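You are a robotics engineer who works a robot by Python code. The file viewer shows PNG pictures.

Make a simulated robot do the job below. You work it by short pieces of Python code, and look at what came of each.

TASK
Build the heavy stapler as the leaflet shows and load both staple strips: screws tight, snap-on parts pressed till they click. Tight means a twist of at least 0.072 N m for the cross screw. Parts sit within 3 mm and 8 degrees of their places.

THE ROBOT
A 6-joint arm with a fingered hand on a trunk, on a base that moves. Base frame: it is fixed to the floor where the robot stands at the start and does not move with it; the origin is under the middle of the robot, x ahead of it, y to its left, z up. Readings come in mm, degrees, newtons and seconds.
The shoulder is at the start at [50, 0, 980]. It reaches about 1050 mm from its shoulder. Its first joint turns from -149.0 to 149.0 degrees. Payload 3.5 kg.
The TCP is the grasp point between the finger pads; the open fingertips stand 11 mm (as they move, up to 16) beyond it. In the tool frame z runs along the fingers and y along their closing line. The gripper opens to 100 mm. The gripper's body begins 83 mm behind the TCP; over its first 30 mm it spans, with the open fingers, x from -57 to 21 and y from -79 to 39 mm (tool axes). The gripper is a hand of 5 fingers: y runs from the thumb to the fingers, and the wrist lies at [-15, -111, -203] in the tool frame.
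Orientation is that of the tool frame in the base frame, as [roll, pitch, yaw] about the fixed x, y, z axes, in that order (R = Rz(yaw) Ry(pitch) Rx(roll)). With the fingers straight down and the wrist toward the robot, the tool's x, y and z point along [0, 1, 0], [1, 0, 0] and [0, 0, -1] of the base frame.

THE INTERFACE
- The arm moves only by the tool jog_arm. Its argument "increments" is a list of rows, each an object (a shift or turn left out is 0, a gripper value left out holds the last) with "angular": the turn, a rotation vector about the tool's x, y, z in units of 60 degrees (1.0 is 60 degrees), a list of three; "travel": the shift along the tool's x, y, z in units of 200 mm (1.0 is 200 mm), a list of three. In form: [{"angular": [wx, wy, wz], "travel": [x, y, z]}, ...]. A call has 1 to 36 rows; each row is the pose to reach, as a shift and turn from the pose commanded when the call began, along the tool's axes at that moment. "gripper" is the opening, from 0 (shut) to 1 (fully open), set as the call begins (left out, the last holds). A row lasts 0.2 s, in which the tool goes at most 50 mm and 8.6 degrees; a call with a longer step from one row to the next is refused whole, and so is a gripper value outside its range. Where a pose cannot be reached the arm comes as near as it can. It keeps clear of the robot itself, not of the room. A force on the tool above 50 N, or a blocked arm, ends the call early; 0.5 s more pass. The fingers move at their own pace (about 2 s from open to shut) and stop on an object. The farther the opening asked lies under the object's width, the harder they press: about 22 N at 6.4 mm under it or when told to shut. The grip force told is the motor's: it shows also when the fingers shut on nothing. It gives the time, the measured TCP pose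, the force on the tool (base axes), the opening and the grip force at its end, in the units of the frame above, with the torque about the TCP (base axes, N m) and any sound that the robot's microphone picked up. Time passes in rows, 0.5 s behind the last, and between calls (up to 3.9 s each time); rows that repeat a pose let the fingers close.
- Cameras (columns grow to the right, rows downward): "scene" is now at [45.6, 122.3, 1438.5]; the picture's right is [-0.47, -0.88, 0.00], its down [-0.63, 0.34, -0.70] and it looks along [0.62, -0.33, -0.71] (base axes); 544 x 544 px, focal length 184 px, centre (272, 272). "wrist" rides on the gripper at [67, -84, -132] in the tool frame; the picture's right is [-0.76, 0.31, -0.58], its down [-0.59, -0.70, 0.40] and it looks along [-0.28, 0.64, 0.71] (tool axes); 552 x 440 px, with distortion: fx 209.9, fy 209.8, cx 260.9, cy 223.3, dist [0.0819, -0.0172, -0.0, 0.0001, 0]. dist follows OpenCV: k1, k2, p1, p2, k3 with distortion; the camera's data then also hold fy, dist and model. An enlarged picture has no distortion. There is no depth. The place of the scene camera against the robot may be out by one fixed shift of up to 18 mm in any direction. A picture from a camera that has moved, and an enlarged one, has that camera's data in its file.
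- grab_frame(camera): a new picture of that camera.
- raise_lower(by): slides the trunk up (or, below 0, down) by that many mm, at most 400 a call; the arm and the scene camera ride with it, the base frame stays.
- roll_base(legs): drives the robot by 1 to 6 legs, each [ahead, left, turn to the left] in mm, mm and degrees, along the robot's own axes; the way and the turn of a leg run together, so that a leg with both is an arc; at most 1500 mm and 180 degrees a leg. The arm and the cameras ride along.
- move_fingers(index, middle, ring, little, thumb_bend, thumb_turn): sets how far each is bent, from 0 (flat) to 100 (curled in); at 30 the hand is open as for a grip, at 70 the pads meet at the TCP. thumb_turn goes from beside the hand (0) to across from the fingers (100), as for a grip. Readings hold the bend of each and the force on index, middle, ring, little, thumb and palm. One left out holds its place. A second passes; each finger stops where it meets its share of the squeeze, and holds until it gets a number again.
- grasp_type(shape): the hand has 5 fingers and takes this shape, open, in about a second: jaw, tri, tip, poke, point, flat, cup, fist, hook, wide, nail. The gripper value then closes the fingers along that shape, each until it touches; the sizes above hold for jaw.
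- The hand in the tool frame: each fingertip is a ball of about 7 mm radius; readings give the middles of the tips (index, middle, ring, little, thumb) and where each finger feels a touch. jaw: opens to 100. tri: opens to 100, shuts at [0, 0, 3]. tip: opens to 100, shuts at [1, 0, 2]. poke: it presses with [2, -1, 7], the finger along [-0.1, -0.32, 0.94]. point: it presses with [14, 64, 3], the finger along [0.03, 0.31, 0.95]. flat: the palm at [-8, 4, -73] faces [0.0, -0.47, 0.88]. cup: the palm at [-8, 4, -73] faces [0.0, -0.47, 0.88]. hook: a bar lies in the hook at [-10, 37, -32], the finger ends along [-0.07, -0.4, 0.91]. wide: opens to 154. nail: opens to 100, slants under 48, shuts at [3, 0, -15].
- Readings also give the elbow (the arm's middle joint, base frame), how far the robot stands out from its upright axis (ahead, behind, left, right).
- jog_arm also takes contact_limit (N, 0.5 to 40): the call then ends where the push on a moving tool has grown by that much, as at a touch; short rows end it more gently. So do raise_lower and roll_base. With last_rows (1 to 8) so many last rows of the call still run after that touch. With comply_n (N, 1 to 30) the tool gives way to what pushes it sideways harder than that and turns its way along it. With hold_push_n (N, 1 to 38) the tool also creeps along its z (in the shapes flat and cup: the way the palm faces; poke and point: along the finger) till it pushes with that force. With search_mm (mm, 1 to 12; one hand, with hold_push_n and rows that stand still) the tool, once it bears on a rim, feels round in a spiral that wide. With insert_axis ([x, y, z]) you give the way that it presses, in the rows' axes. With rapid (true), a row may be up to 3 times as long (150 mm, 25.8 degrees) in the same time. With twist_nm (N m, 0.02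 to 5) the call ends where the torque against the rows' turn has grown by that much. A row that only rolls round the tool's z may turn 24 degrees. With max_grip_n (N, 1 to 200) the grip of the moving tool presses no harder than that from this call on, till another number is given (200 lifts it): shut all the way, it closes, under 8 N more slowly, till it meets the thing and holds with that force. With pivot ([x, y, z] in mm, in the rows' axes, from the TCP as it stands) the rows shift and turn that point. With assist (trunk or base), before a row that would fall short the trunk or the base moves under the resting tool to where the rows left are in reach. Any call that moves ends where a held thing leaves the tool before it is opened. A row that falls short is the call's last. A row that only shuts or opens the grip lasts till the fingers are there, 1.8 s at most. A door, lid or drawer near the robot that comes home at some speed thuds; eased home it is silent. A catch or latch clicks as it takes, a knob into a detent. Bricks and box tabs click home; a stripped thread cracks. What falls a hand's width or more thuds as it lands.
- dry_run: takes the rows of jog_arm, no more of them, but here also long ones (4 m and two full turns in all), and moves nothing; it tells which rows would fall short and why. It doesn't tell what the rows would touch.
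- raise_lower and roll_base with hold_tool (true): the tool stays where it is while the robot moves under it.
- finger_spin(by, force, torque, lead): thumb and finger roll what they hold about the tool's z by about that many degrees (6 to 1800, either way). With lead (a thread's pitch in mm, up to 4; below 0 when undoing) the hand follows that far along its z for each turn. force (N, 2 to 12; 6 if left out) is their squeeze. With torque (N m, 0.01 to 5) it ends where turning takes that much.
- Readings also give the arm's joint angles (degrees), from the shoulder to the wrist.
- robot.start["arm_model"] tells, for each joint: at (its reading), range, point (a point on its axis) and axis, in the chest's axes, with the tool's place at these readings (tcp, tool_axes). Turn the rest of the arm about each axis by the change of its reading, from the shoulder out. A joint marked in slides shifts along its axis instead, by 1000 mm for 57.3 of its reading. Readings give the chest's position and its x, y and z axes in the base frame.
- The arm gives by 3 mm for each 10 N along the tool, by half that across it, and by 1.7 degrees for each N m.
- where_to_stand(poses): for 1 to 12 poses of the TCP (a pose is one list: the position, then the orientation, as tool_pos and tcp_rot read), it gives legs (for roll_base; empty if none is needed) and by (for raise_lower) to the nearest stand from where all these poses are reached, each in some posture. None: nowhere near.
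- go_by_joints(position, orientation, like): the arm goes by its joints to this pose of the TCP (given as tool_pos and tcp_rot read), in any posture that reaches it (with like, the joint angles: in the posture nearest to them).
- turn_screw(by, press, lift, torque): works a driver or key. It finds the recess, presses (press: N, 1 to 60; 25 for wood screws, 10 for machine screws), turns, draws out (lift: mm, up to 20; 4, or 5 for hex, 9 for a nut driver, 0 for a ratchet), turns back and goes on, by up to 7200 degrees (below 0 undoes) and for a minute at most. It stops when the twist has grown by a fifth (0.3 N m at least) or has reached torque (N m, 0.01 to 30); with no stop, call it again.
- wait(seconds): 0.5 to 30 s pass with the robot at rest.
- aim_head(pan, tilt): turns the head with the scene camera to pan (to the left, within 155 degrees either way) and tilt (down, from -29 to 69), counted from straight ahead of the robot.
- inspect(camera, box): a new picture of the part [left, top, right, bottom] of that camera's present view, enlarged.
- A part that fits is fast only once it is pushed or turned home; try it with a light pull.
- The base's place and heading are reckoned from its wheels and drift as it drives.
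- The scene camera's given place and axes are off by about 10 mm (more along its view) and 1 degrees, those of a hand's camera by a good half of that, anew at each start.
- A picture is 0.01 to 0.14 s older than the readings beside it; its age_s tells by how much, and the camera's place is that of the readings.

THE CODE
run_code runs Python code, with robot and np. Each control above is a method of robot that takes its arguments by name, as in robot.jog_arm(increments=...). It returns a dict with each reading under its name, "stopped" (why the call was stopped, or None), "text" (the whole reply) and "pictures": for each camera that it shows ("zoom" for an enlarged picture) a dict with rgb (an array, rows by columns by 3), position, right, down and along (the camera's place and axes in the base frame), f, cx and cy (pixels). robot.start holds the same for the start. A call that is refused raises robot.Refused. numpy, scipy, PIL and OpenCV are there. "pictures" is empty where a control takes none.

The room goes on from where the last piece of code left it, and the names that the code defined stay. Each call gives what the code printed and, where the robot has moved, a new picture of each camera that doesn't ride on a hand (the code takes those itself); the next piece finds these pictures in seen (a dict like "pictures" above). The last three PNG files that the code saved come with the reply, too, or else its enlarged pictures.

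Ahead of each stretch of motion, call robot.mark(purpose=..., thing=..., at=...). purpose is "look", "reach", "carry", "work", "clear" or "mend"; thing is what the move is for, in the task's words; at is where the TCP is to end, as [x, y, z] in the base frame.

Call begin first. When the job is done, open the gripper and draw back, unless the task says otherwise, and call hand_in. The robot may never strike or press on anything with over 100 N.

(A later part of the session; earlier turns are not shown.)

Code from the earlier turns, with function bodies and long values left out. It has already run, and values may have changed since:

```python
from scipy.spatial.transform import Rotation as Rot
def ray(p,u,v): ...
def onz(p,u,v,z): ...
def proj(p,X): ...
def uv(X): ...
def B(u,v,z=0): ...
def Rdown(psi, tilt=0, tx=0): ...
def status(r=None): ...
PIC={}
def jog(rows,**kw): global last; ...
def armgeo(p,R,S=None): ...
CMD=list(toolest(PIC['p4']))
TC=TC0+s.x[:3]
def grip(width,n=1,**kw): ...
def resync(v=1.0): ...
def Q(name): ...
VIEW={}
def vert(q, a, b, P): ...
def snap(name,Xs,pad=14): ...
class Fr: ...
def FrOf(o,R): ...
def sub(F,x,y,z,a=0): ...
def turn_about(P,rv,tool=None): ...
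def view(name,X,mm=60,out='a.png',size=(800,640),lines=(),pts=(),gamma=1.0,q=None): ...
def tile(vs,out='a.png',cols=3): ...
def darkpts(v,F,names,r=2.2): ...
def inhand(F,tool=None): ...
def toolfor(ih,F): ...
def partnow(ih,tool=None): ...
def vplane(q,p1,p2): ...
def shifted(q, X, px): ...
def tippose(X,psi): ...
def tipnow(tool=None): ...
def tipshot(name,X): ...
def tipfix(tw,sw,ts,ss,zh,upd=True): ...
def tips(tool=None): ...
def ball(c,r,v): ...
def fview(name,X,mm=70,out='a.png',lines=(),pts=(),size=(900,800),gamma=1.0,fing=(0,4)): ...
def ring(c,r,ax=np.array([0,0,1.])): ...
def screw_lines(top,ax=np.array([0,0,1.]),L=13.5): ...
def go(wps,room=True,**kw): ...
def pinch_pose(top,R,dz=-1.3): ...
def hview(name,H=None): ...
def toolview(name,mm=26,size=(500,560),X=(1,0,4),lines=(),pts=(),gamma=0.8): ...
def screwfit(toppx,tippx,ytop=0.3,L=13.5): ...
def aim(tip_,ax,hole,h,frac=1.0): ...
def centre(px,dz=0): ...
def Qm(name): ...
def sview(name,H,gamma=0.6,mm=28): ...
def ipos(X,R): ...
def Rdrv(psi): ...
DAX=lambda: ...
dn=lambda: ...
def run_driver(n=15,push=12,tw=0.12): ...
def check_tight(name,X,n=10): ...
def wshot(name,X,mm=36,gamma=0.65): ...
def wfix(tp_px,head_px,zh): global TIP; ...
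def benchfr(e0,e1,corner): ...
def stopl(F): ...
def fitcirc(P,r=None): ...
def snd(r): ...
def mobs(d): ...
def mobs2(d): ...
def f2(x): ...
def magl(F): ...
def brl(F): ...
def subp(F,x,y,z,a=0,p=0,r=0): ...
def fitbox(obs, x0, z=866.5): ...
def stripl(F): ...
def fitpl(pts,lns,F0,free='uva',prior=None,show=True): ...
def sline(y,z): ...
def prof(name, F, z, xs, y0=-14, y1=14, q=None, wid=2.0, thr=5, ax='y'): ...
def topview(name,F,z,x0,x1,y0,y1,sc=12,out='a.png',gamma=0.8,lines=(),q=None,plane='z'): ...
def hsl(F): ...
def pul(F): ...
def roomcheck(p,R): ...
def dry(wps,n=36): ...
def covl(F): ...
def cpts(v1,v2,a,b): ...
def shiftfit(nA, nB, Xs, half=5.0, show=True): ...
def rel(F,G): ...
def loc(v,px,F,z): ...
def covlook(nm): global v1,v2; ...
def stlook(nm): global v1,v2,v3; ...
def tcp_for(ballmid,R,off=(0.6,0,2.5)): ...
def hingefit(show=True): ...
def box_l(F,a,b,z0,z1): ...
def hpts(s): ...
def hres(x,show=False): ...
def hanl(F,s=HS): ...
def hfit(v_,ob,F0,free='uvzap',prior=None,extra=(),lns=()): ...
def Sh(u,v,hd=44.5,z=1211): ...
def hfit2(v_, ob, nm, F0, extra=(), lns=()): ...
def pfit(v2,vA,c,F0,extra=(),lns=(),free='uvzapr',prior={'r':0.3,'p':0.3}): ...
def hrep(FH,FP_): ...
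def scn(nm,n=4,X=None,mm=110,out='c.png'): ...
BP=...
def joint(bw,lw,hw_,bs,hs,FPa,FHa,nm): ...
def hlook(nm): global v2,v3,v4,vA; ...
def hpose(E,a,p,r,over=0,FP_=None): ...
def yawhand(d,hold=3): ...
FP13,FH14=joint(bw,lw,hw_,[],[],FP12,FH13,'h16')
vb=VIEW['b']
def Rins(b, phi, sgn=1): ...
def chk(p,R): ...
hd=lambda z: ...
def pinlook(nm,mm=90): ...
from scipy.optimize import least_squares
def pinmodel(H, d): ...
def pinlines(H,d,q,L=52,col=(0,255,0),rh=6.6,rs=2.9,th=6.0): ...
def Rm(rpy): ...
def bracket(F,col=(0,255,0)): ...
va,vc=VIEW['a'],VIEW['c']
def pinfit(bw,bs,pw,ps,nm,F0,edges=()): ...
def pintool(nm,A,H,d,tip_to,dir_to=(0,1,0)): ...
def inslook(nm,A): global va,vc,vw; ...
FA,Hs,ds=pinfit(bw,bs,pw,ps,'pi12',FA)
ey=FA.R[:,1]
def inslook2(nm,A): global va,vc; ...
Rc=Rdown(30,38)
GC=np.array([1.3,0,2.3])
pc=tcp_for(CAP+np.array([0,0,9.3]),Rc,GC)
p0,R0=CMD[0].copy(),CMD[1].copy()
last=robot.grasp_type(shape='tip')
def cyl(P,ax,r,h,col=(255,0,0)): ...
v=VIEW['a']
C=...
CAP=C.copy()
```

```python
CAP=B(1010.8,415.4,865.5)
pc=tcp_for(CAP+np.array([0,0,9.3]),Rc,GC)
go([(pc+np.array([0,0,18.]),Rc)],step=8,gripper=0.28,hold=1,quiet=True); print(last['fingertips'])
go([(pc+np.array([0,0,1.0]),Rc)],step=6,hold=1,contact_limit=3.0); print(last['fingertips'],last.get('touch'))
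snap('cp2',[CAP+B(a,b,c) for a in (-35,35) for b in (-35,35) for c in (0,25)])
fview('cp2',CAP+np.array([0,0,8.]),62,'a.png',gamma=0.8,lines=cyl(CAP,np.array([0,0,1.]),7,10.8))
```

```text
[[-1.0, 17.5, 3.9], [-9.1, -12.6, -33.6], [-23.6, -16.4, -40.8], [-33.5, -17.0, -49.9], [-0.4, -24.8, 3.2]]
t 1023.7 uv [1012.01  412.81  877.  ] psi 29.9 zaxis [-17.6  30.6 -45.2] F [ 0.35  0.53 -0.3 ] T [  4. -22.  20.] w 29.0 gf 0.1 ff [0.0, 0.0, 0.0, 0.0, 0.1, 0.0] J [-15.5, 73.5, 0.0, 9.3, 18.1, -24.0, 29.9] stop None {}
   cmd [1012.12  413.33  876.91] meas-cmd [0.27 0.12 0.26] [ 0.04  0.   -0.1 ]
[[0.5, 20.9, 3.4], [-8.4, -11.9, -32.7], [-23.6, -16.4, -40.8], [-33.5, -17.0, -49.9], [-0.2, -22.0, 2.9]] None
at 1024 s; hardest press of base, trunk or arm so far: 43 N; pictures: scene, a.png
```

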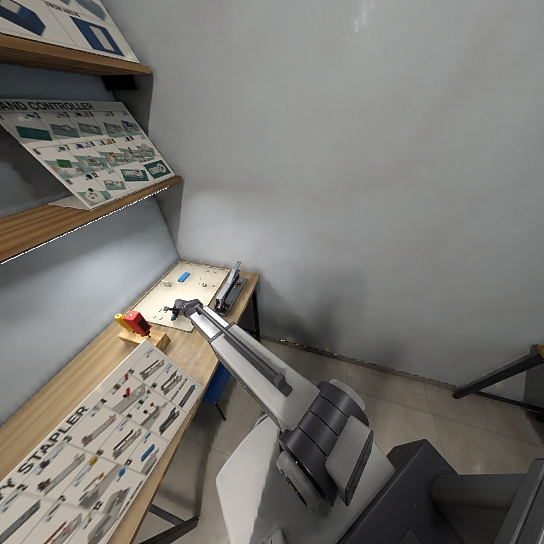

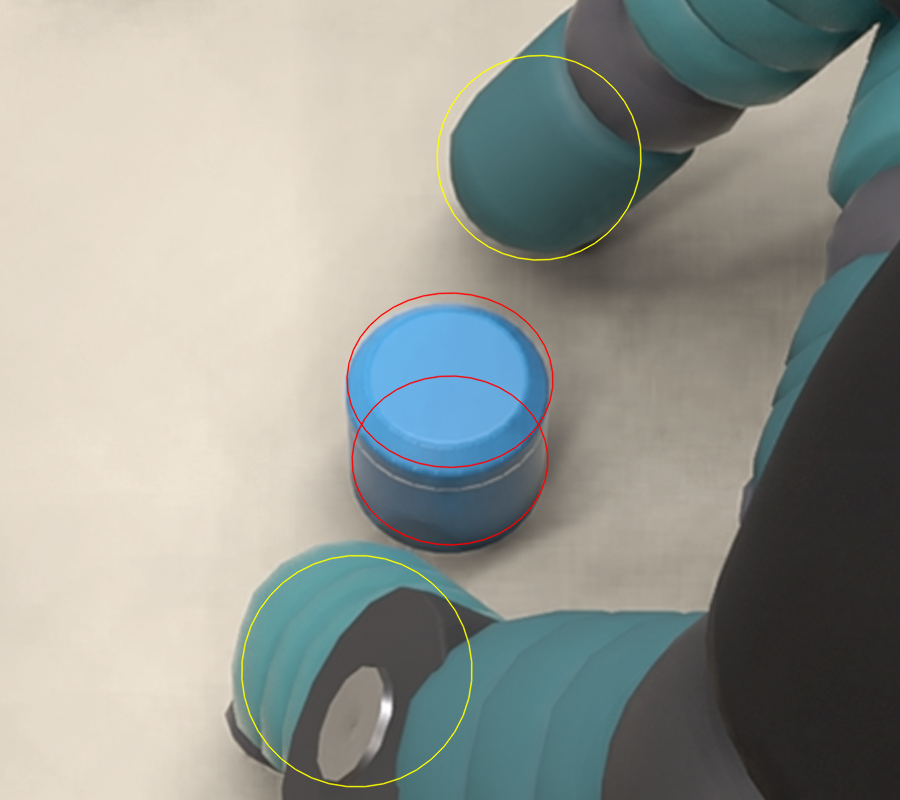

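```python
xh=Rc[:,0]*[1,1,0]; xh/=np.linalg.norm(xh)
go([(CMD[0]+0.4*xh+np.array([0,0,-4.0]),CMD[1].copy())],step=1.5,hold=1,contact_limit=3.0,upd=False); print(last['fingertips'],last.get('touch'))
```

```text
t 1025.0 uv [1012.4   413.12  876.5 ] psi 30.0 zaxis [-17.7  30.5 -45.2] F [ 0.09 -0.44  0.7 ] T [33. 39.  0.] w 29.2 gf 0.1 ff [0.1, 0.0, 0.0, 0.1, 1.2, 0.0] J [-15.5, 73.5, 0.0, 9.3, 18.2, -24.0, 29.9] stop stopped in row 4: the force on the tool changed by as much as was asked; the commanded pose now lies on the row's line, as far along as the tool got {}
   cmd [1013.06  413.52  876.17] meas-cmd [0. 0. 0.] [0. 0. 0.]
[[0.5, 20.9, 3.4], [-8.4, -11.9, -32.7], [-23.6, -16.4, -40.8], [-33.5, -17.0, -49.9], [1.0, -19.7, 1.6]] [None, None, None, None, [-5.2, -23.2, 11.1]]
at 1025 s; hardest press of base, trunk or arm so far: 43 N; pictures: scene
```

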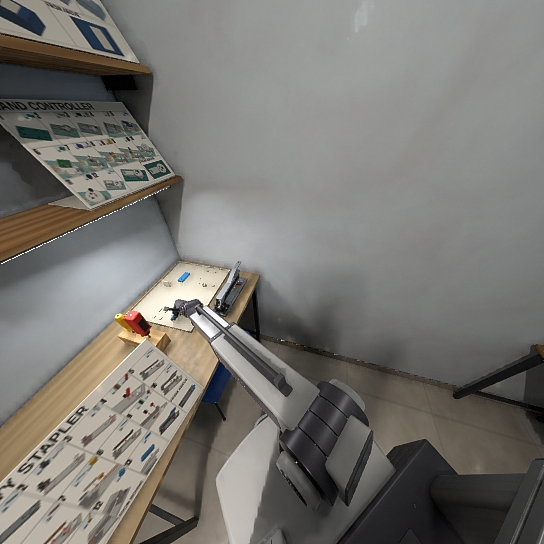

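```python
go([(CMD[0]-0.5*Rc[:,1]+np.array([0,0,-1.0]),CMD[1].copy())],step=3,hold=3,gripper=0.0,max_grip_n=8,upd=False); print(last['fingertips'],last.get('touch'))
snap('cp3',[CAP+B(a,b,c) for a in (-35,35) for b in (-35,35) for c in (0,25)])
fview('cp3',CAP+np.array([0,0,8.]),62,'a.png',gamma=0.8,lines=cyl(CAP+np.array([0,0,-1.]),np.array([0,0,1.]),7,10.8))
```

```text
t 1026.3 uv [1012.86  413.35  876.8 ] psi 29.9 zaxis [-17.7  30.6 -45.1] F [-0.35  0.61  2.8 ] T [-9. 44. 10.] w 12.2 gf 5.3 ff [1.1, 0.0, 0.0, 0.0, 4.4, 0.0] J [-15.5, 73.4, 0.0, 9.3, 18.4, -23.9, 29.7] stop None {}
   cmd [1012.63  413.27  875.17] meas-cmd [0.29 0.   1.34] [ 0.11  0.05 -0.01]
[[1.0, 13.2, 3.3], [-8.4, -11.9, -32.7], [-23.6, -16.4, -40.8], [-33.5, -17.0, -49.9], [1.7, -12.8, 3.5]] [[0.5, 6.8, 3.2], None, None, None, [-2.3, -12.1, 10.2]]
at 1026 s; hardest press of base, trunk or arm so far: 43 N; pictures: scene, a.png
```

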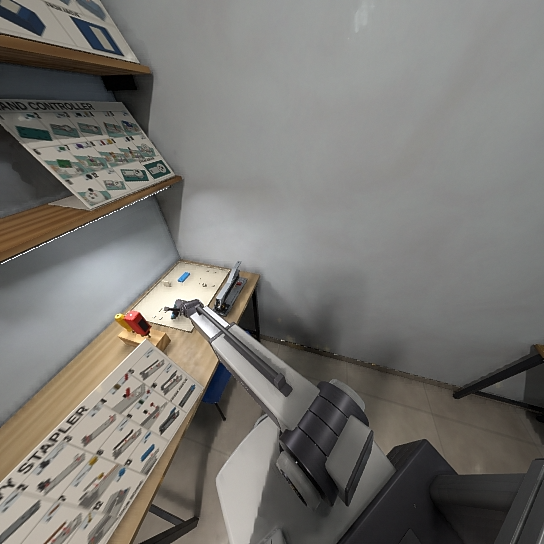

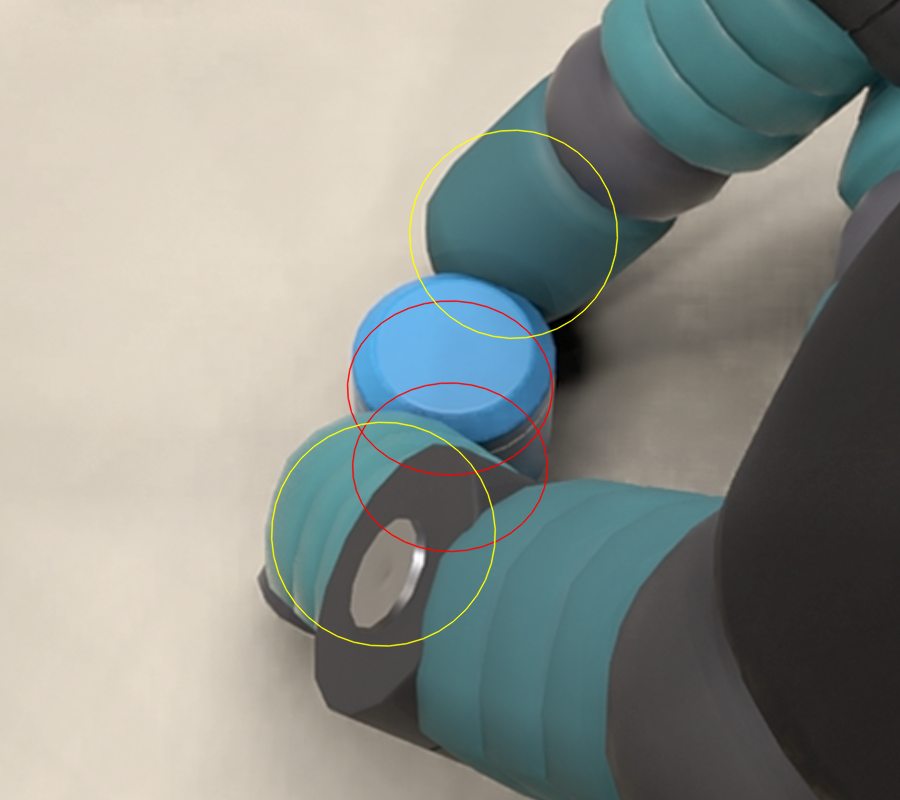

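```python
z=robot.grab_frame(camera='wrist'); print({k:z[k] for k in z if k in ('fingertips','touch','finger_forces','gripper_width','ft_force','grip_force')}, list(z.keys()))
snap('cp4',[CAP+B(a,b,c) for a in (-35,35) for b in (-35,35) for c in (0,25)])
fview('cp4',CAP+np.array([0,0,8.]),62,'a.png',gamma=0.8,lines=cyl(CAP+np.array([0,0,-1.]),np.array([0,0,1.]),7,10.8))
```

```text
{} ['stopped', 'text', 'taken', 'pictures']
at 1026 s; hardest press of base, trunk or arm so far: 43 N; pictures: a.png
```

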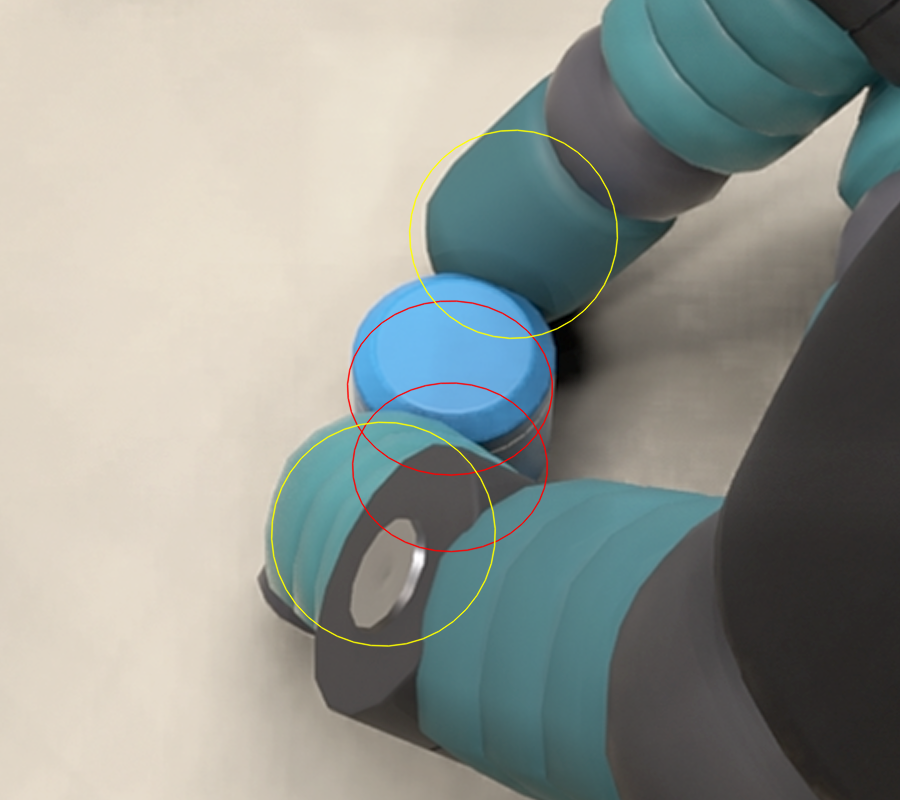

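```python
grip(0,n=2,max_grip_n=8); status(); print(last['fingertips'],last.get('touch'))
snap('cp5',[CAP+B(a,b,c) for a in (-35,35) for b in (-35,35) for c in (0,25)])
fview('cp5',CAP+np.array([0,0,8.]),50,'a.png',gamma=0.8,lines=cyl(CAP+np.array([0,0,-1.]),np.array([0,0,1.]),7,10.8))
```

```text
t 1027.2 uv [1012.84  413.21  876.5 ] psi 30.1 zaxis [-17.7  30.5 -45.2] F [-0.46  0.27  2.5 ] T [-5. 72.  0.] w 17.8 gf 3.8 ff [3.1, 0.1, 0.1, 0.0, 4.8, 0.0] J [-15.5, 73.4, 0.0, 9.3, 18.3, -23.9, 29.7] stop None {}
[[1.2, 13.7, 3.0], [-8.9, -15.1, -41.0], [-22.9, -18.7, -48.5], [-31.5, -17.1, -57.0], [2.4, -11.5, 3.1]] [[1.0, 9.1, 2.2], None, None, None, [0.0, -7.2, 5.8]]
at 1027 s; hardest press of base, trunk or arm so far: 43 N; pictures: scene, a.png
```

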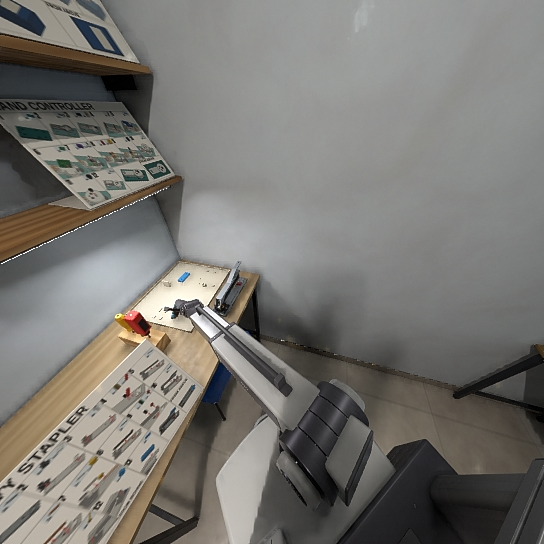

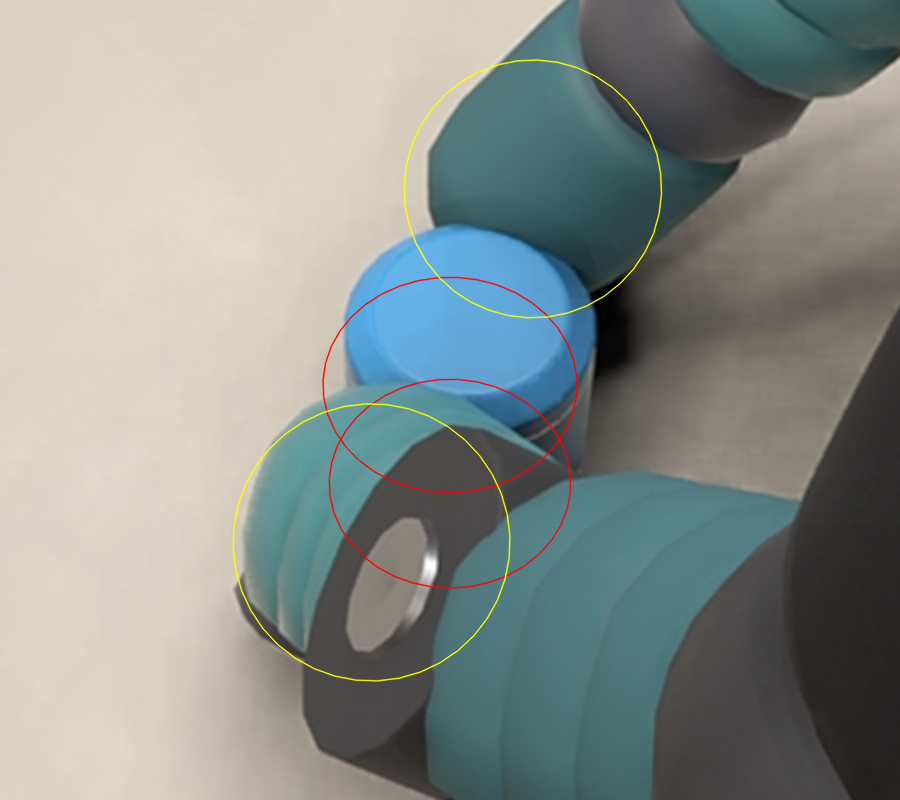

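```python
robot.mark(purpose='carry',thing='blue pin cap',at=[float(x) for x in FP13(29.6,40,32.4)])
r=jog([{'travel':[0,0,0]}]*2); status(); print(last['fingertips'],last.get('touch'))
```

```text
t 1028.1 uv [1012.76  413.14  876.6 ] psi 30.1 zaxis [-17.8  30.5 -45.2] F [-0.37 -0.67  2.3 ] T [-14.   2.   0.] w 16.4 gf 6.0 ff [3.3, 0.0, 0.0, 0.1, 5.1, 0.1] J [-15.5, 73.4, 0.0, 9.3, 18.3, -23.9, 29.7] stop None {}
[[1.2, 13.7, 3.0], [-7.7, -14.2, -44.8], [-22.3, -19.8, -51.6], [-31.9, -17.9, -60.0], [2.4, -11.5, 3.1]] [[1.3, 9.4, 2.5], None, None, None, [0.4, -7.1, 5.3]]
at 1028 s; hardest press of base, trunk or arm so far: 43 N; pictures: scene
```

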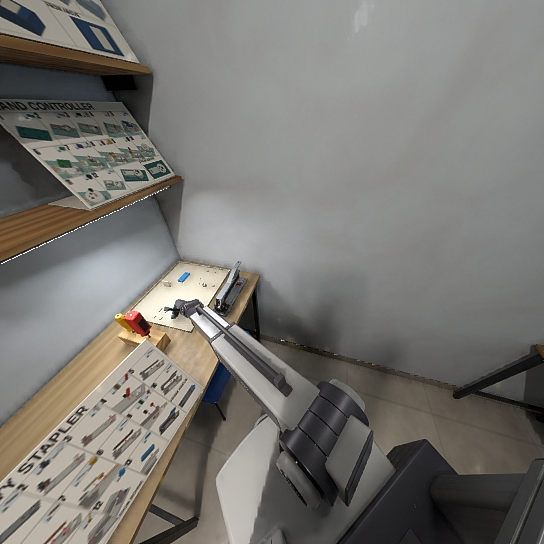

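```python
go([(CMD[0]+np.array([0,0,22.]),CMD[1].copy())],step=5,hold=1,max_grip_n=14); print(last['fingertips'],last.get('touch'))
G=CMD[0]+CMD[1]@np.array([1.5,1,3.])
snap('cp6',[G+B(a,b,c) for a in (-35,35) for b in (-35,35) for c in (-10,15)])
fview('cp6',G,45,'a.png',gamma=0.8)
scn('cp6s',X=G,mm=80)
```

```text
t 1029.6 uv [1011.56  413.22  897.4 ] psi 30.1 zaxis [-17.7  30.5 -45.2] F [-0.91 -0.46 -0.7 ] T [-16. -12.  30.] w 17.3 gf 6.3 ff [5.5, 0.0, 0.0, 0.0, 5.4, 0.0] J [-15.5, 75.2, 0.0, 8.9, 17.0, -25.6, 31.2] stop None {}
   cmd [1011.83  413.33  897.24] meas-cmd [-1.08  0.08  0.1 ] [ 0.11 -0.07  0.05]
[[1.5, 12.8, 2.8], [-7.7, -15.5, -47.4], [-23.1, -19.0, -55.2], [-31.7, -17.1, -61.3], [1.0, -11.2, 1.5]] [[1.0, 8.9, 3.2], None, None, None, [1.3, -4.5, 2.2]]
at 1030 s; hardest press of base, trunk or arm so far: 43 N; pictures: scene, a.png, c.png
```

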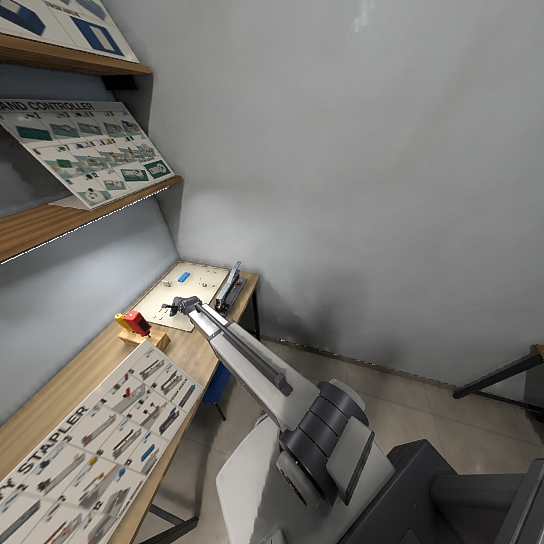

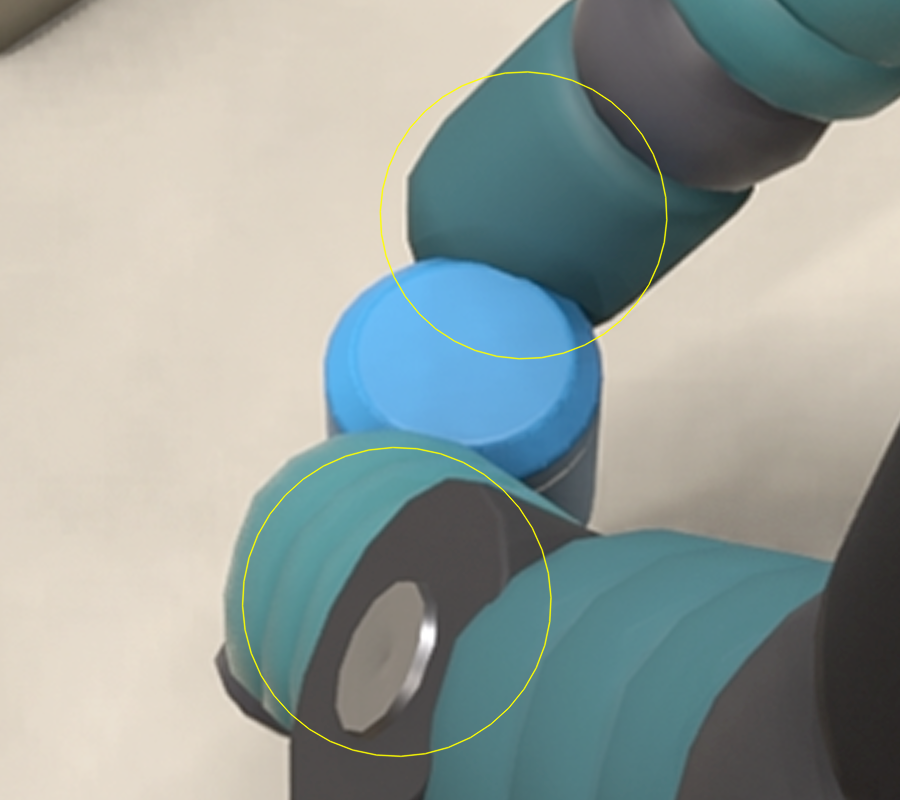

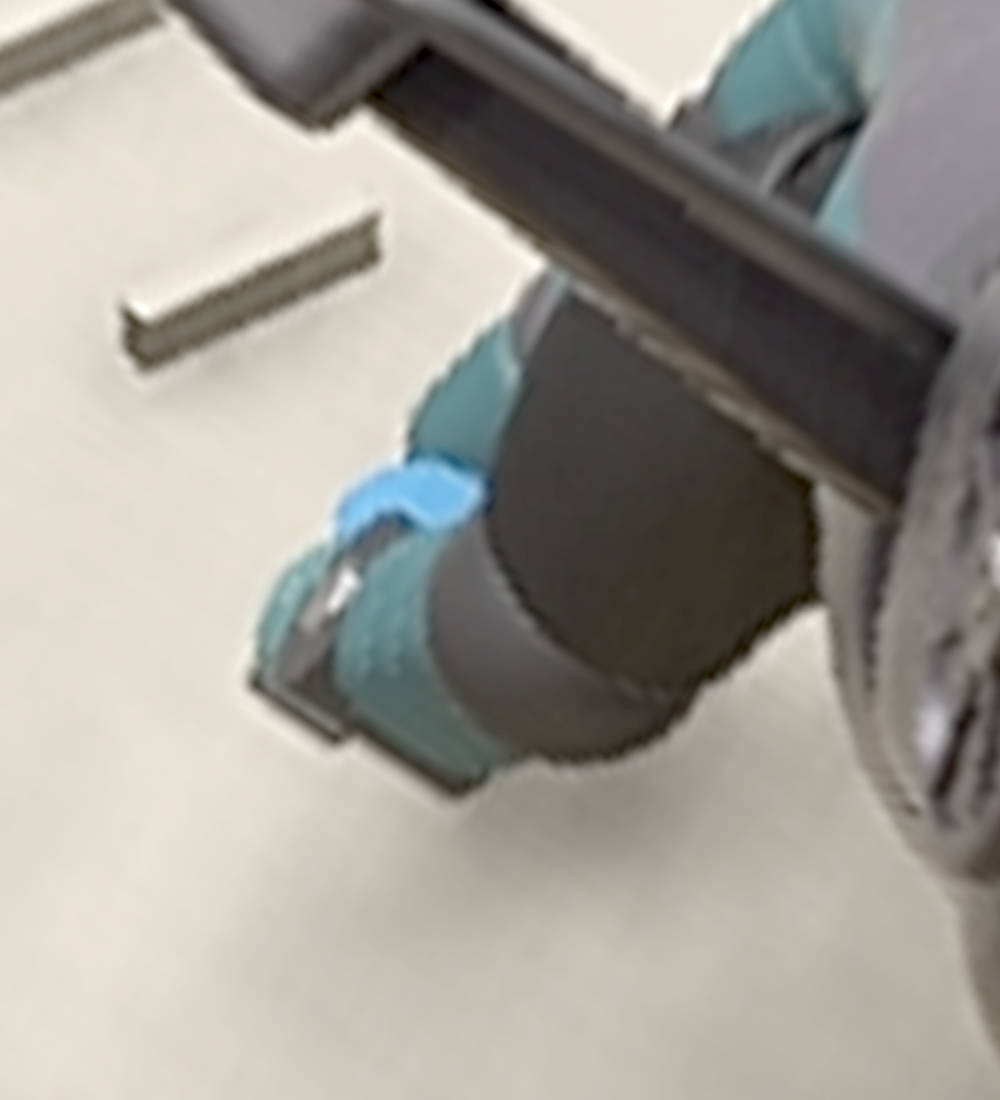

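```python
def capfit(v,nm,flat,edge,side,line,x0=None):
    p_,R_=PIC[nm]['tool']; o=np.array(v['position']); a0=R_.T@np.array([0,0,1.]) if x0 is None else x0[1]
    e1=np.cross(a0,[0,1.,0]); e1/=np.linalg.norm(e1); e2=np.cross(a0,e1)
    def un(x):
        a=a0+x[3]*e1+x[4]*e2; a/=np.linalg.norm(a); return np.array(x[:3]),a
    def f(x):
        c,a=un(x); C=p_+R_@c; Ax=R_@a; r=[]
        for pts,h,rad,w in ((flat,12,x[5],1),(edge,10.8,7,0.7),(line,8.95,7,0.7)):
            for px in pts:
                o_,d_=ray(v,*px); P=C+h*Ax; X=o_+d_*((P-o_)@Ax)/(d_@Ax); r.append(w*(np.linalg.norm(X-P)-rad))
        for px in side:
            o_,d_=ray(v,*px); n=np.cross(d_,Ax); n/=np.linalg.norm(n); r.append(abs((C-o_)@n)-7)
        g=np.array([1.2,1.8,2.7])-c; s=g@a; g=g-s*a; r+=list(0.25*g)+[0.15*(s-9.8),1.0*(x[5]-5.4)]
        return np.array(r)
    s=least_squares(f,np.r_[np.array([1.2,1.8,2.7])-9.8*a0,0,0,5.4]); c,a=un(s.x)
    print('open end',c.round(2),'axis',a.round(3),'lean',np.degrees(np.arctan2(a[0],-a[2])).round(1),'side',np.degrees(np.arcsin(a[1])).round(1),'rflat',s.x[5].round(2)); print(s.fun.round(2)); return c,a
v=VIEW['a']
cC,cA=capfit(v,'cp6',[(358,355),(380,298),(520,276),(560,306),(576,352),(560,401),(520,434),(467,445),(400,426),(370,393)],[(325,368),(345,308),(390,271),(602,372),(530,477),(575,445)],[(600,420),(592,510),(329,432)],[(540,487),(582,455)])
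p_,R_=PIC['cp6']['tool']
def caplines(C,Ax,col=(255,0,0)):
    c=pinmodel(C,Ax); return [(c(0,7),col),(c(10.8,7),col),(c(12,5.4),col),(c(8.95,7),col)]
view('cp6',G,35,'a.png',gamma=0.8,size=(1000,900),lines=caplines(p_+R_@cC,R_@cA))
```

```text
open end [-4.5   2.19 10.29] axis [ 0.6   0.01 -0.8 ] lean 37.1 side 0.7 rflat 5.4
[-0.01  0.01 -0.    0.09  0.02 -0.05 -0.02 -0.02  0.03 -0.05  0.02 -0.01
 -0.07 -0.16  0.1   0.02 -0.05  0.02 -0.1  -0.03 -0.11 -0.   -0.13 -0.01
 -0.05  0.  ]
at 1030 s; hardest press of base, trunk or arm so far: 43 N; pictures: a.png
```

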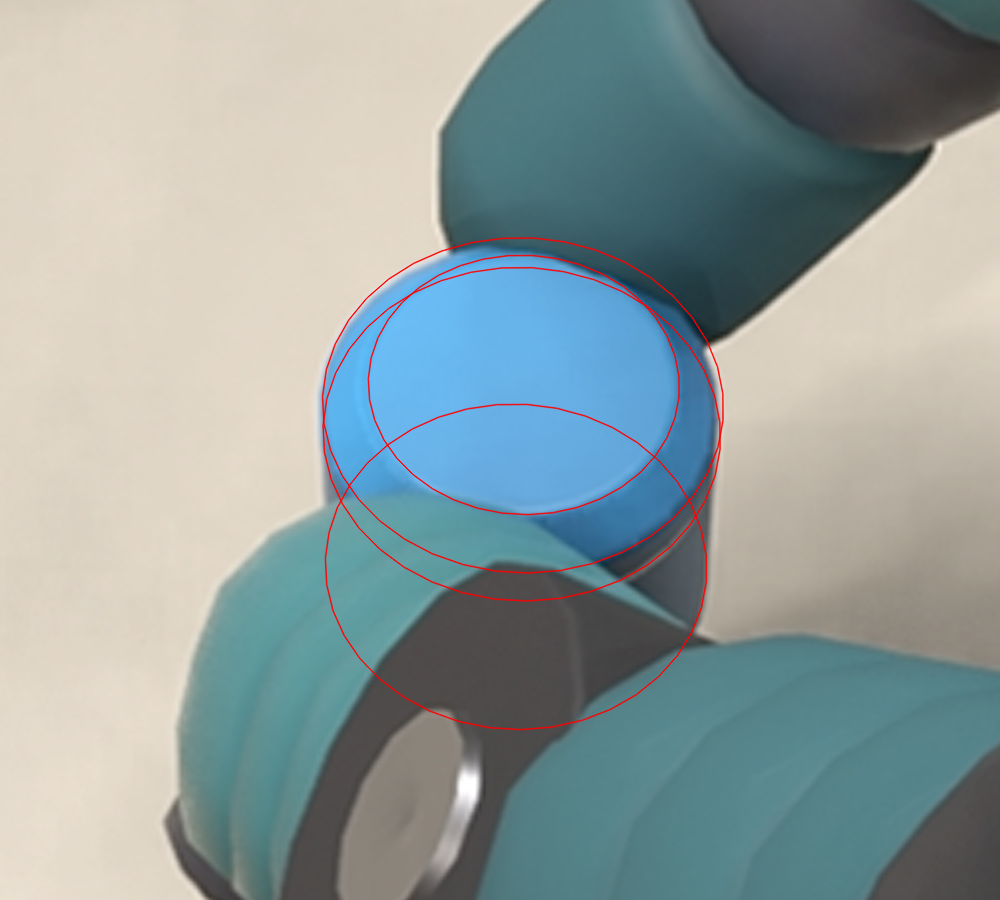

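```python
FP15=Fr(1077.7,195.9,876.3,-3.0)
def captool(A,pos,phi=0,c=None,a=None):
    c=cC if c is None else c; a=cA if a is None else a
    yt=np.array([0,1.,0]); yt=yt-a*(a@yt); yt/=np.linalg.norm(yt); Mt=np.stack([yt,a,np.cross(yt,a)],1)
    Mw=A.R@Rot.from_euler('y',phi,degrees=True).as_matrix(); R=Mw@Mt.T
    return A(*pos)-R@c,R
for phi in (-20,0,15,30):
    for pos in ((29.6,42,46),(29.6,19,32.4)):
        p,R=captool(FP15,pos,phi); print(phi,pos,uv(p).round(),armgeo(p,R),'cam',uv(p+R@TC).round(),roomcheck(p,R),chk(p,R)[:100].replace('\n',' '))
```

```text
-20 (29.6, 42, 46) [1107.  247.  924.] {'W': array([ 962.96,  406.53, 1011.61]), 'L': 782, 'elev': -15, 'bend': 106} cam [1021.  400.  915.] [] every row is in reach fingertips at the last pose, as now bent (base frame): [[1035.0, -494.0, 926.0
-20 (29.6, 19, 32.4) [1106.  224.  910.] {'W': array([961.76, 383.56, 998.01]), 'L': 765, 'elev': -16, 'bend': 105} cam [1020.  377.  902.] ['camera near bench'] every row is in reach fingertips at the last pose, as now bent (base frame): [[1020.0, -512.0, 913.0
0 (29.6, 42, 46) [1108.  247.  925.] {'W': array([1002.82,  404.44, 1059.31]), 'L': 785, 'elev': -11, 'bend': 105} cam [1024.  399.  949.] [] every row is in reach fingertips at the last pose, as now bent (base frame): [[1035.0, -495.0, 923.0
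0 (29.6, 19, 32.4) [1106.  224.  911.] {'W': array([1001.61,  381.47, 1045.71]), 'L': 767, 'elev': -12, 'bend': 103} cam [1023.  376.  935.] [] every row is in reach fingertips at the last pose, as now bent (base frame): [[1020.0, -512.0, 909.0
15 (29.6, 42, 46) [1108.  247.  925.] {'W': array([1042.15,  402.38, 1084.48]), 'L': 796, 'elev': -9, 'bend': 106} cam [1034.  399.  972.] [] every row is in reach fingertips at the last pose, as now bent (base frame): [[1035.0, -494.0, 920.0
15 (29.6, 19, 32.4) [1107.  224.  912.] {'W': array([1040.95,  379.41, 1070.88]), 'L': 778, 'elev': -10, 'bend': 105} cam [1033.  376.  959.] [] every row is in reach fingertips at the last pose, as now bent (base frame): [[1020.0, -512.0, 906.0
30 (29.6, 42, 46) [1109.  247.  926.] {'W': array([1086.65,  400.05, 1098.6 ]), 'L': 814, 'elev': -8, 'bend': 109} cam [1050.  398.  992.] [] every row is in reach fingertips at the last pose, as now bent (base frame): [[1034.0, -494.0, 917.0
30 (29.6, 19, 32.4) [1108.  224.  912.] {'W': array([1085.45,  377.08, 1085.  ]), 'L': 796, 'elev': -9, 'bend': 107} cam [1049.  375.  979.] [] every row is in reach fingertips at the last pose, as now bent (base frame): [[1019.0, -511.0, 904.0
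at 1030 s; hardest press of base, trunk or arm so far: 43 N; pictures: scene
```

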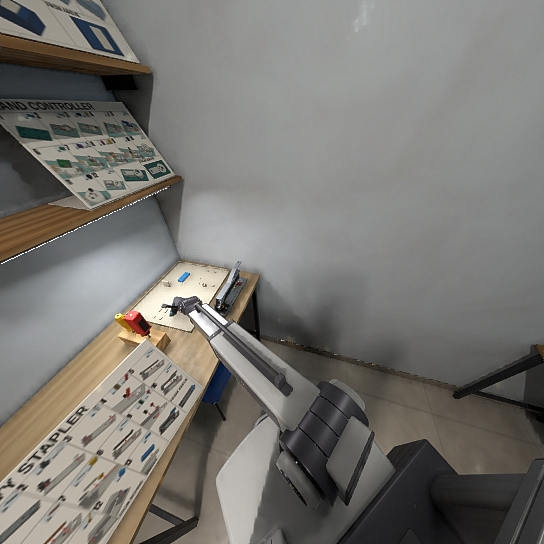

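```python
p1,R1=captool(FP15,(29.6,42,46),8)
Rmid=(Rot.from_matrix(CMD[1])*Rot.from_rotvec(0.5*(Rot.from_matrix(CMD[1]).inv()*Rot.from_matrix(R1)).as_rotvec())).as_matrix()
go([(B(1062,335,940),Rmid),(p1,R1)],step=25,hold=1,blend=50); print(last['fingertips'],last.get('touch'))
def caplook(nm,A):
    global va,vb,vc
    G=CMD[0]+CMD[1]@(cC+8*cA)
    snap(nm,[A(a,b,c) for a in (-5,90) for b in (-20,45) for c in (0,80)]+[G+B(a,0,c) for a in (-15,15) for c in (-15,15)],pad=4)
    va=view(nm,A(38,20,32),110,'a.png',size=(1300,1100),gamma=0.55)
    p_,R_=PIC[nm]['tool']; vb=view(nm,G,35,'b.png',gamma=0.8,size=(1000,900),lines=caplines(p_+R_@cC,R_@cA))
    scn(nm+'s',X=A(29.6,15,32.4),mm=125,n=6,out=None)
    vc=view(nm+'s',A(26,22,36),100,'c.png',size=(1200,1100),gamma=0.55)
caplook('cp7',FP15)
```

```text
t 1033.1 uv [1109.44  248.15  927.  ] psi -2.4 zaxis [ -6.6 -45.5 -34.3] F [-0.46  0.27  0.6 ] T [-24. -18.  30.] w 16.7 gf 6.4 ff [5.3, 0.0, 0.1, 0.0, 5.3, 0.1] J [-19.2, 80.1, 0.0, 17.8, -50.6, -105.3, 41.2] stop None {}
   cmd [1108.44  247.38  926.07] meas-cmd [0.79 0.22 1.89] [-0.06 -0.29 -0.17]
[[1.0, 14.1, 3.0], [-7.9, -14.8, -49.2], [-23.1, -19.0, -55.2], [-32.2, -17.3, -62.8], [3.3, -10.3, 2.9]] [[0.2, 9.3, 3.1], None, None, None, [2.2, -5.4, 2.6]]
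at 1033 s; hardest press of base, trunk or arm so far: 43 N; pictures: scene, a.png, b.png, c.png
```

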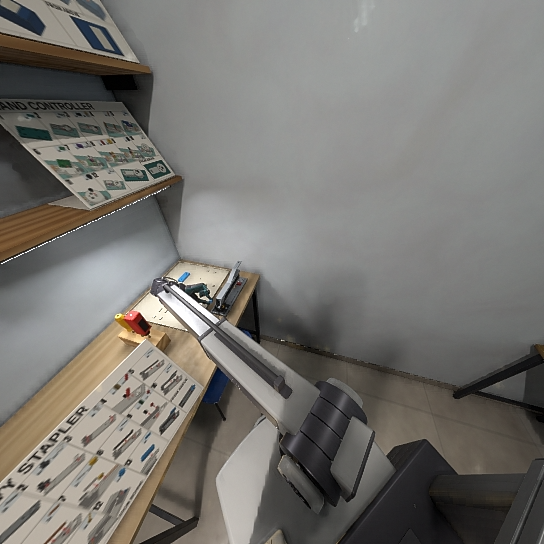

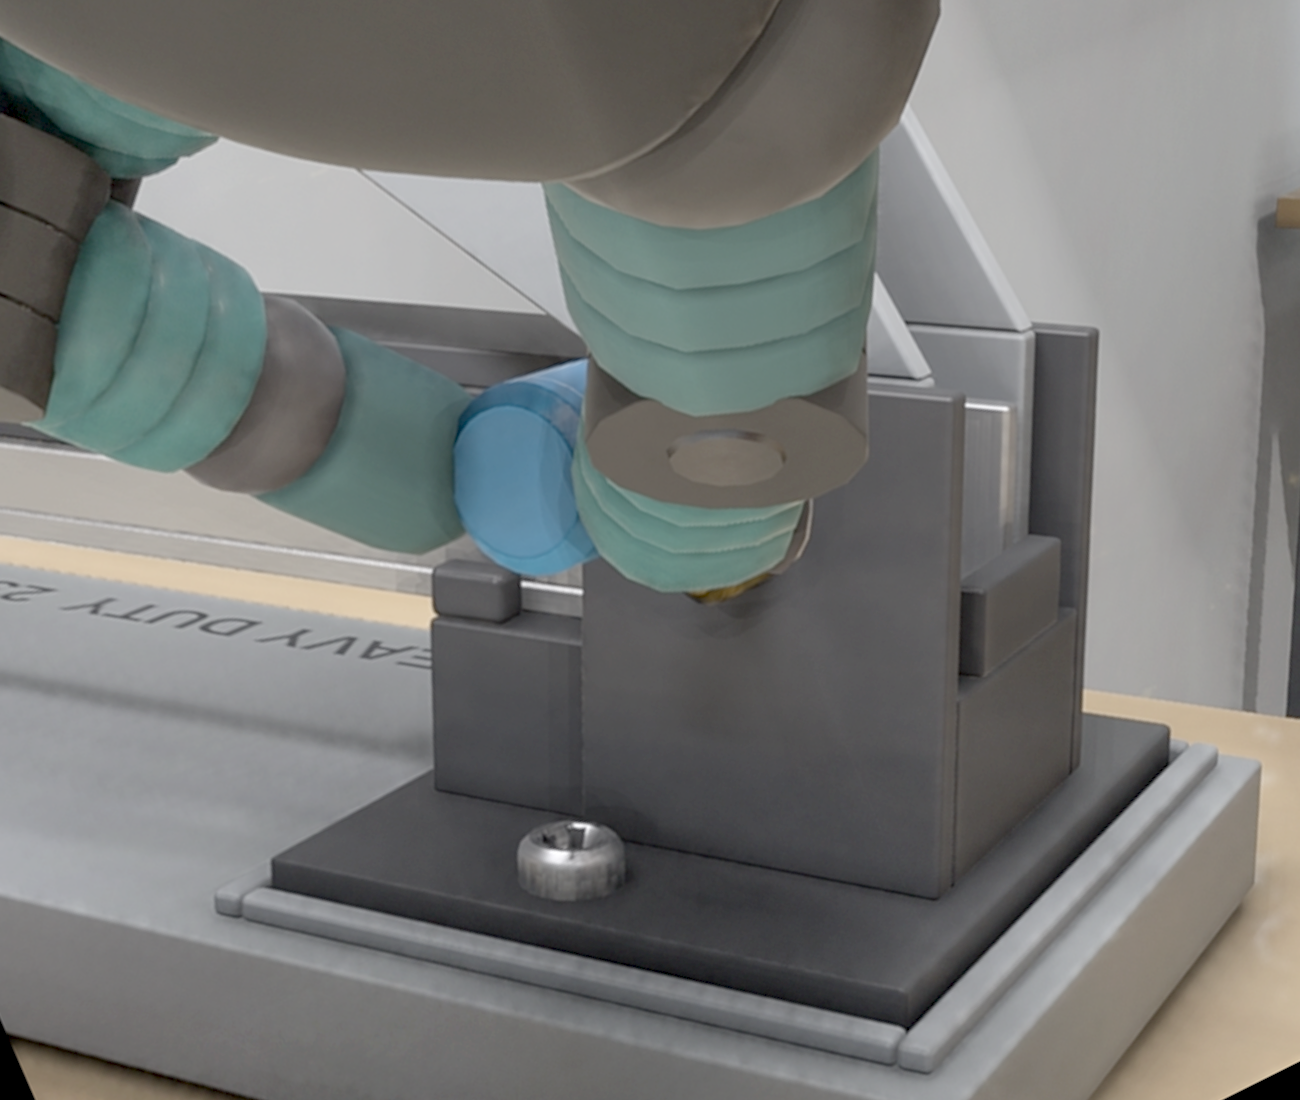

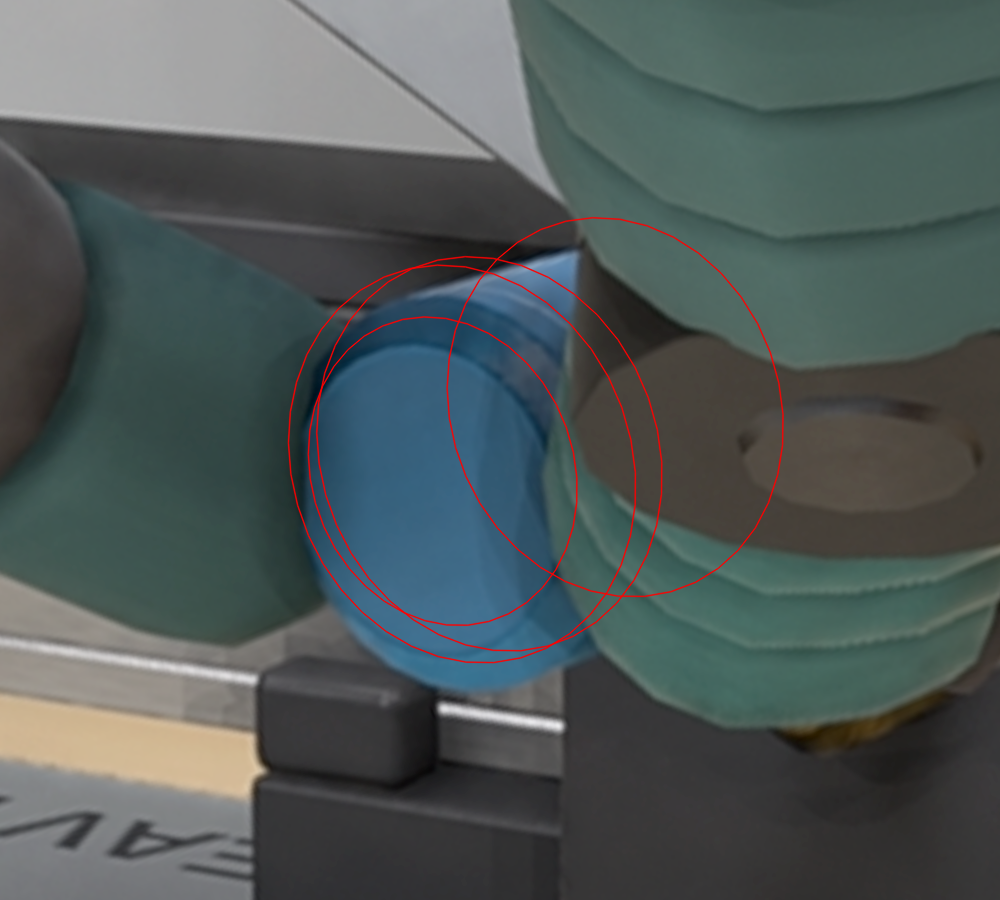

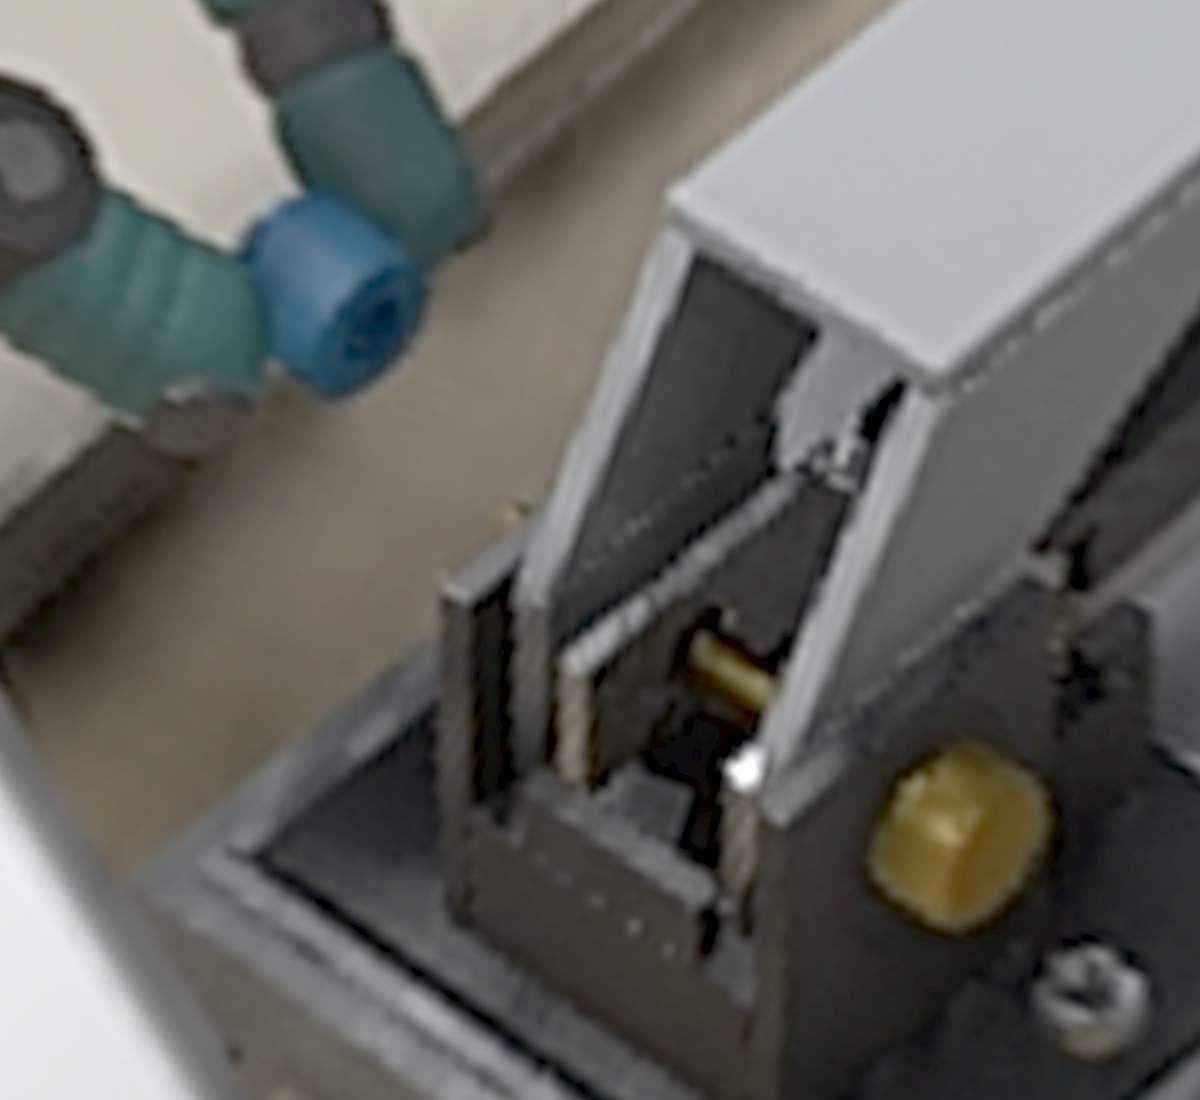

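```python
BP.update(ffb=(45.6,18.6,4),pinh=(29.6,-24.7,32.4),ffo=(45.6,18.6,46.4))
def capjoint(nm,F0,bw,bs,v,flat,edge,side,sv,sopen,sside,gp):
    p_,R_=PIC[nm]['tool']; a0=cA.copy(); e1=np.cross(a0,[0,1.,0]); e1/=np.linalg.norm(e1); e2=np.cross(a0,e1)
    def un(x):
        A=Fr(F0.u+x[0],F0.v+x[1],F0.z+x[2],F0.a+x[3],x[4],x[5]); a=a0+x[12]*e1+x[13]*e2; a/=np.linalg.norm(a); return A,x[6:9],np.array(x[9:12]),a
    mmerr=lambda v_,X,px:(proj(v_,X)[0]-px)*np.linalg.norm(X-v_['position'])/v_['f']
    def f(x):
        A,dd,c,a=un(x); C=p_+R_@c; Ax=R_@a; r=[]
        for v_,k,px,w in bw: r+=list(w*mmerr(v_,A(*BP[k]),px))
        for v_,k,px,w in bs: r+=list(w*mmerr(v_,A(*BP[k])+dd,px))
        for pts,h,rad,w in ((flat,12,5.4,1.5),(edge,10.8,7,1.0)):
            for px in pts:
                o_,d_=ray(v,*px); P=C+h*Ax; X=o_+d_*((P-o_)@Ax)/(d_@Ax); r.append(w*(np.linalg.norm(X-P)-rad))
        for v_,pts,off,w in ((v,side,0,1.5),(sv,sside,dd,0.4)):
            for px in pts:
                o_,d_=ray(v_,*px); n=np.cross(d_,Ax); n/=np.linalg.norm(n); r.append(w*(abs((C+off-o_)@n)-7))
        if sopen is not None: r+=list(0.7*mmerr(sv,C+dd,sopen))
        g=np.array(gp)-c; s=g@a; g=g-s*a; r+=list(0.25*g)+[0.15*(s-9.6),0.3*x[4],0.3*x[5],4*x[12],4*x[13]]+list(0.01*dd)
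        return np.array(r)
    s=least_squares(f,np.r_[np.zeros(9),cC,0,0]); A,dd,c,a=un(s.x); print(A,'scene',uv(dd).round(1)); print(s.fun.round(1))
    print('in hand',c.round(1),a.round(3),'| on stapler: open end',A.inv(p_+R_@c).round(1),'axis deg (x,z)',np.degrees((A.R.T@R_@a)[[0,2]]).round(1)); return A,c,a
bw=[(va,'fro',(951,398),1),(va,'frb',(938,899),1),(va,'cro',(1100,328),1),(va,'crb',(1080,765),0.5),(va,'ffb',(582,815),0.8),(va,'prn',(1262,763),0.8),(va,'prf',(974,1102),0.4)]
bs=[(vc,'fro',(441,583),0.7),(vc,'cro',(778,825),0.6),(vc,'frb',(452,918),0.5),(vc,'pinh',(992,860),0.5),(vc,'prf',(135,885),0.3)]
FB,c1,a1=capjoint('cp7',FP15,bw,bs,vb,[(415,345),(360,358),(320,395),(500,378),(545,440),(465,655),(520,637)],[(485,692),(400,672),(340,612),(560,675),(430,297)],[(480,275),(560,253),(590,660)],vc,(369,325),[(330,197),(405,252),(270,355),(320,393)],(1.2,2.0,2.9))
p_,R_=PIC['cp7']['tool']
view('cp7',FP15(38,20,32),110,'a.png',size=(1300,1100),gamma=0.55,lines=bracket(FB)+caplines(p_+R_@c1,R_@a1)+pinlines(FB(29.6,-24.7,32.4),FB.R[:,1],Q('cp7'),52.8,col=(255,255,0),rh=7))
```

```text
Fr(1077.96,195.87,877.01,-2.60,p=-0.48,r=0.67) scene [-11.3  -1.9  10.3]
[ 0.4 -0.2 -0.4 -0.1  0.2  0.2 -0.2  0.2 -0.1  0.8  0.2 -0.8 -0.5 -0.2
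  0.1  0.3  0.4  0.2 -0.2 -0.1 -0.3 -0.3 -0.1 -0.4  0.1  0.2  0.4  0.
 -0.1 -0.   0.2 -0.  -0.  -0.2  0.3 -0.1 -0.  -0.1  0.1 -0.2 -0.1 -0.1
 -0.1 -0.1  0.  -0.2 -0.  -0.1 -0.2 -0.1  0.2 -0.  -0.2 -0.1  0.1  0.1]
in hand [-3.2  1.5 10. ] [ 0.6   0.06 -0.8 ] | on stapler: open end [29.6 43.4 44.6] axis deg (x,z) [ 3. -1.]
at 1033 s; hardest press of base, trunk or arm so far: 43 N; pictures: a.png
```

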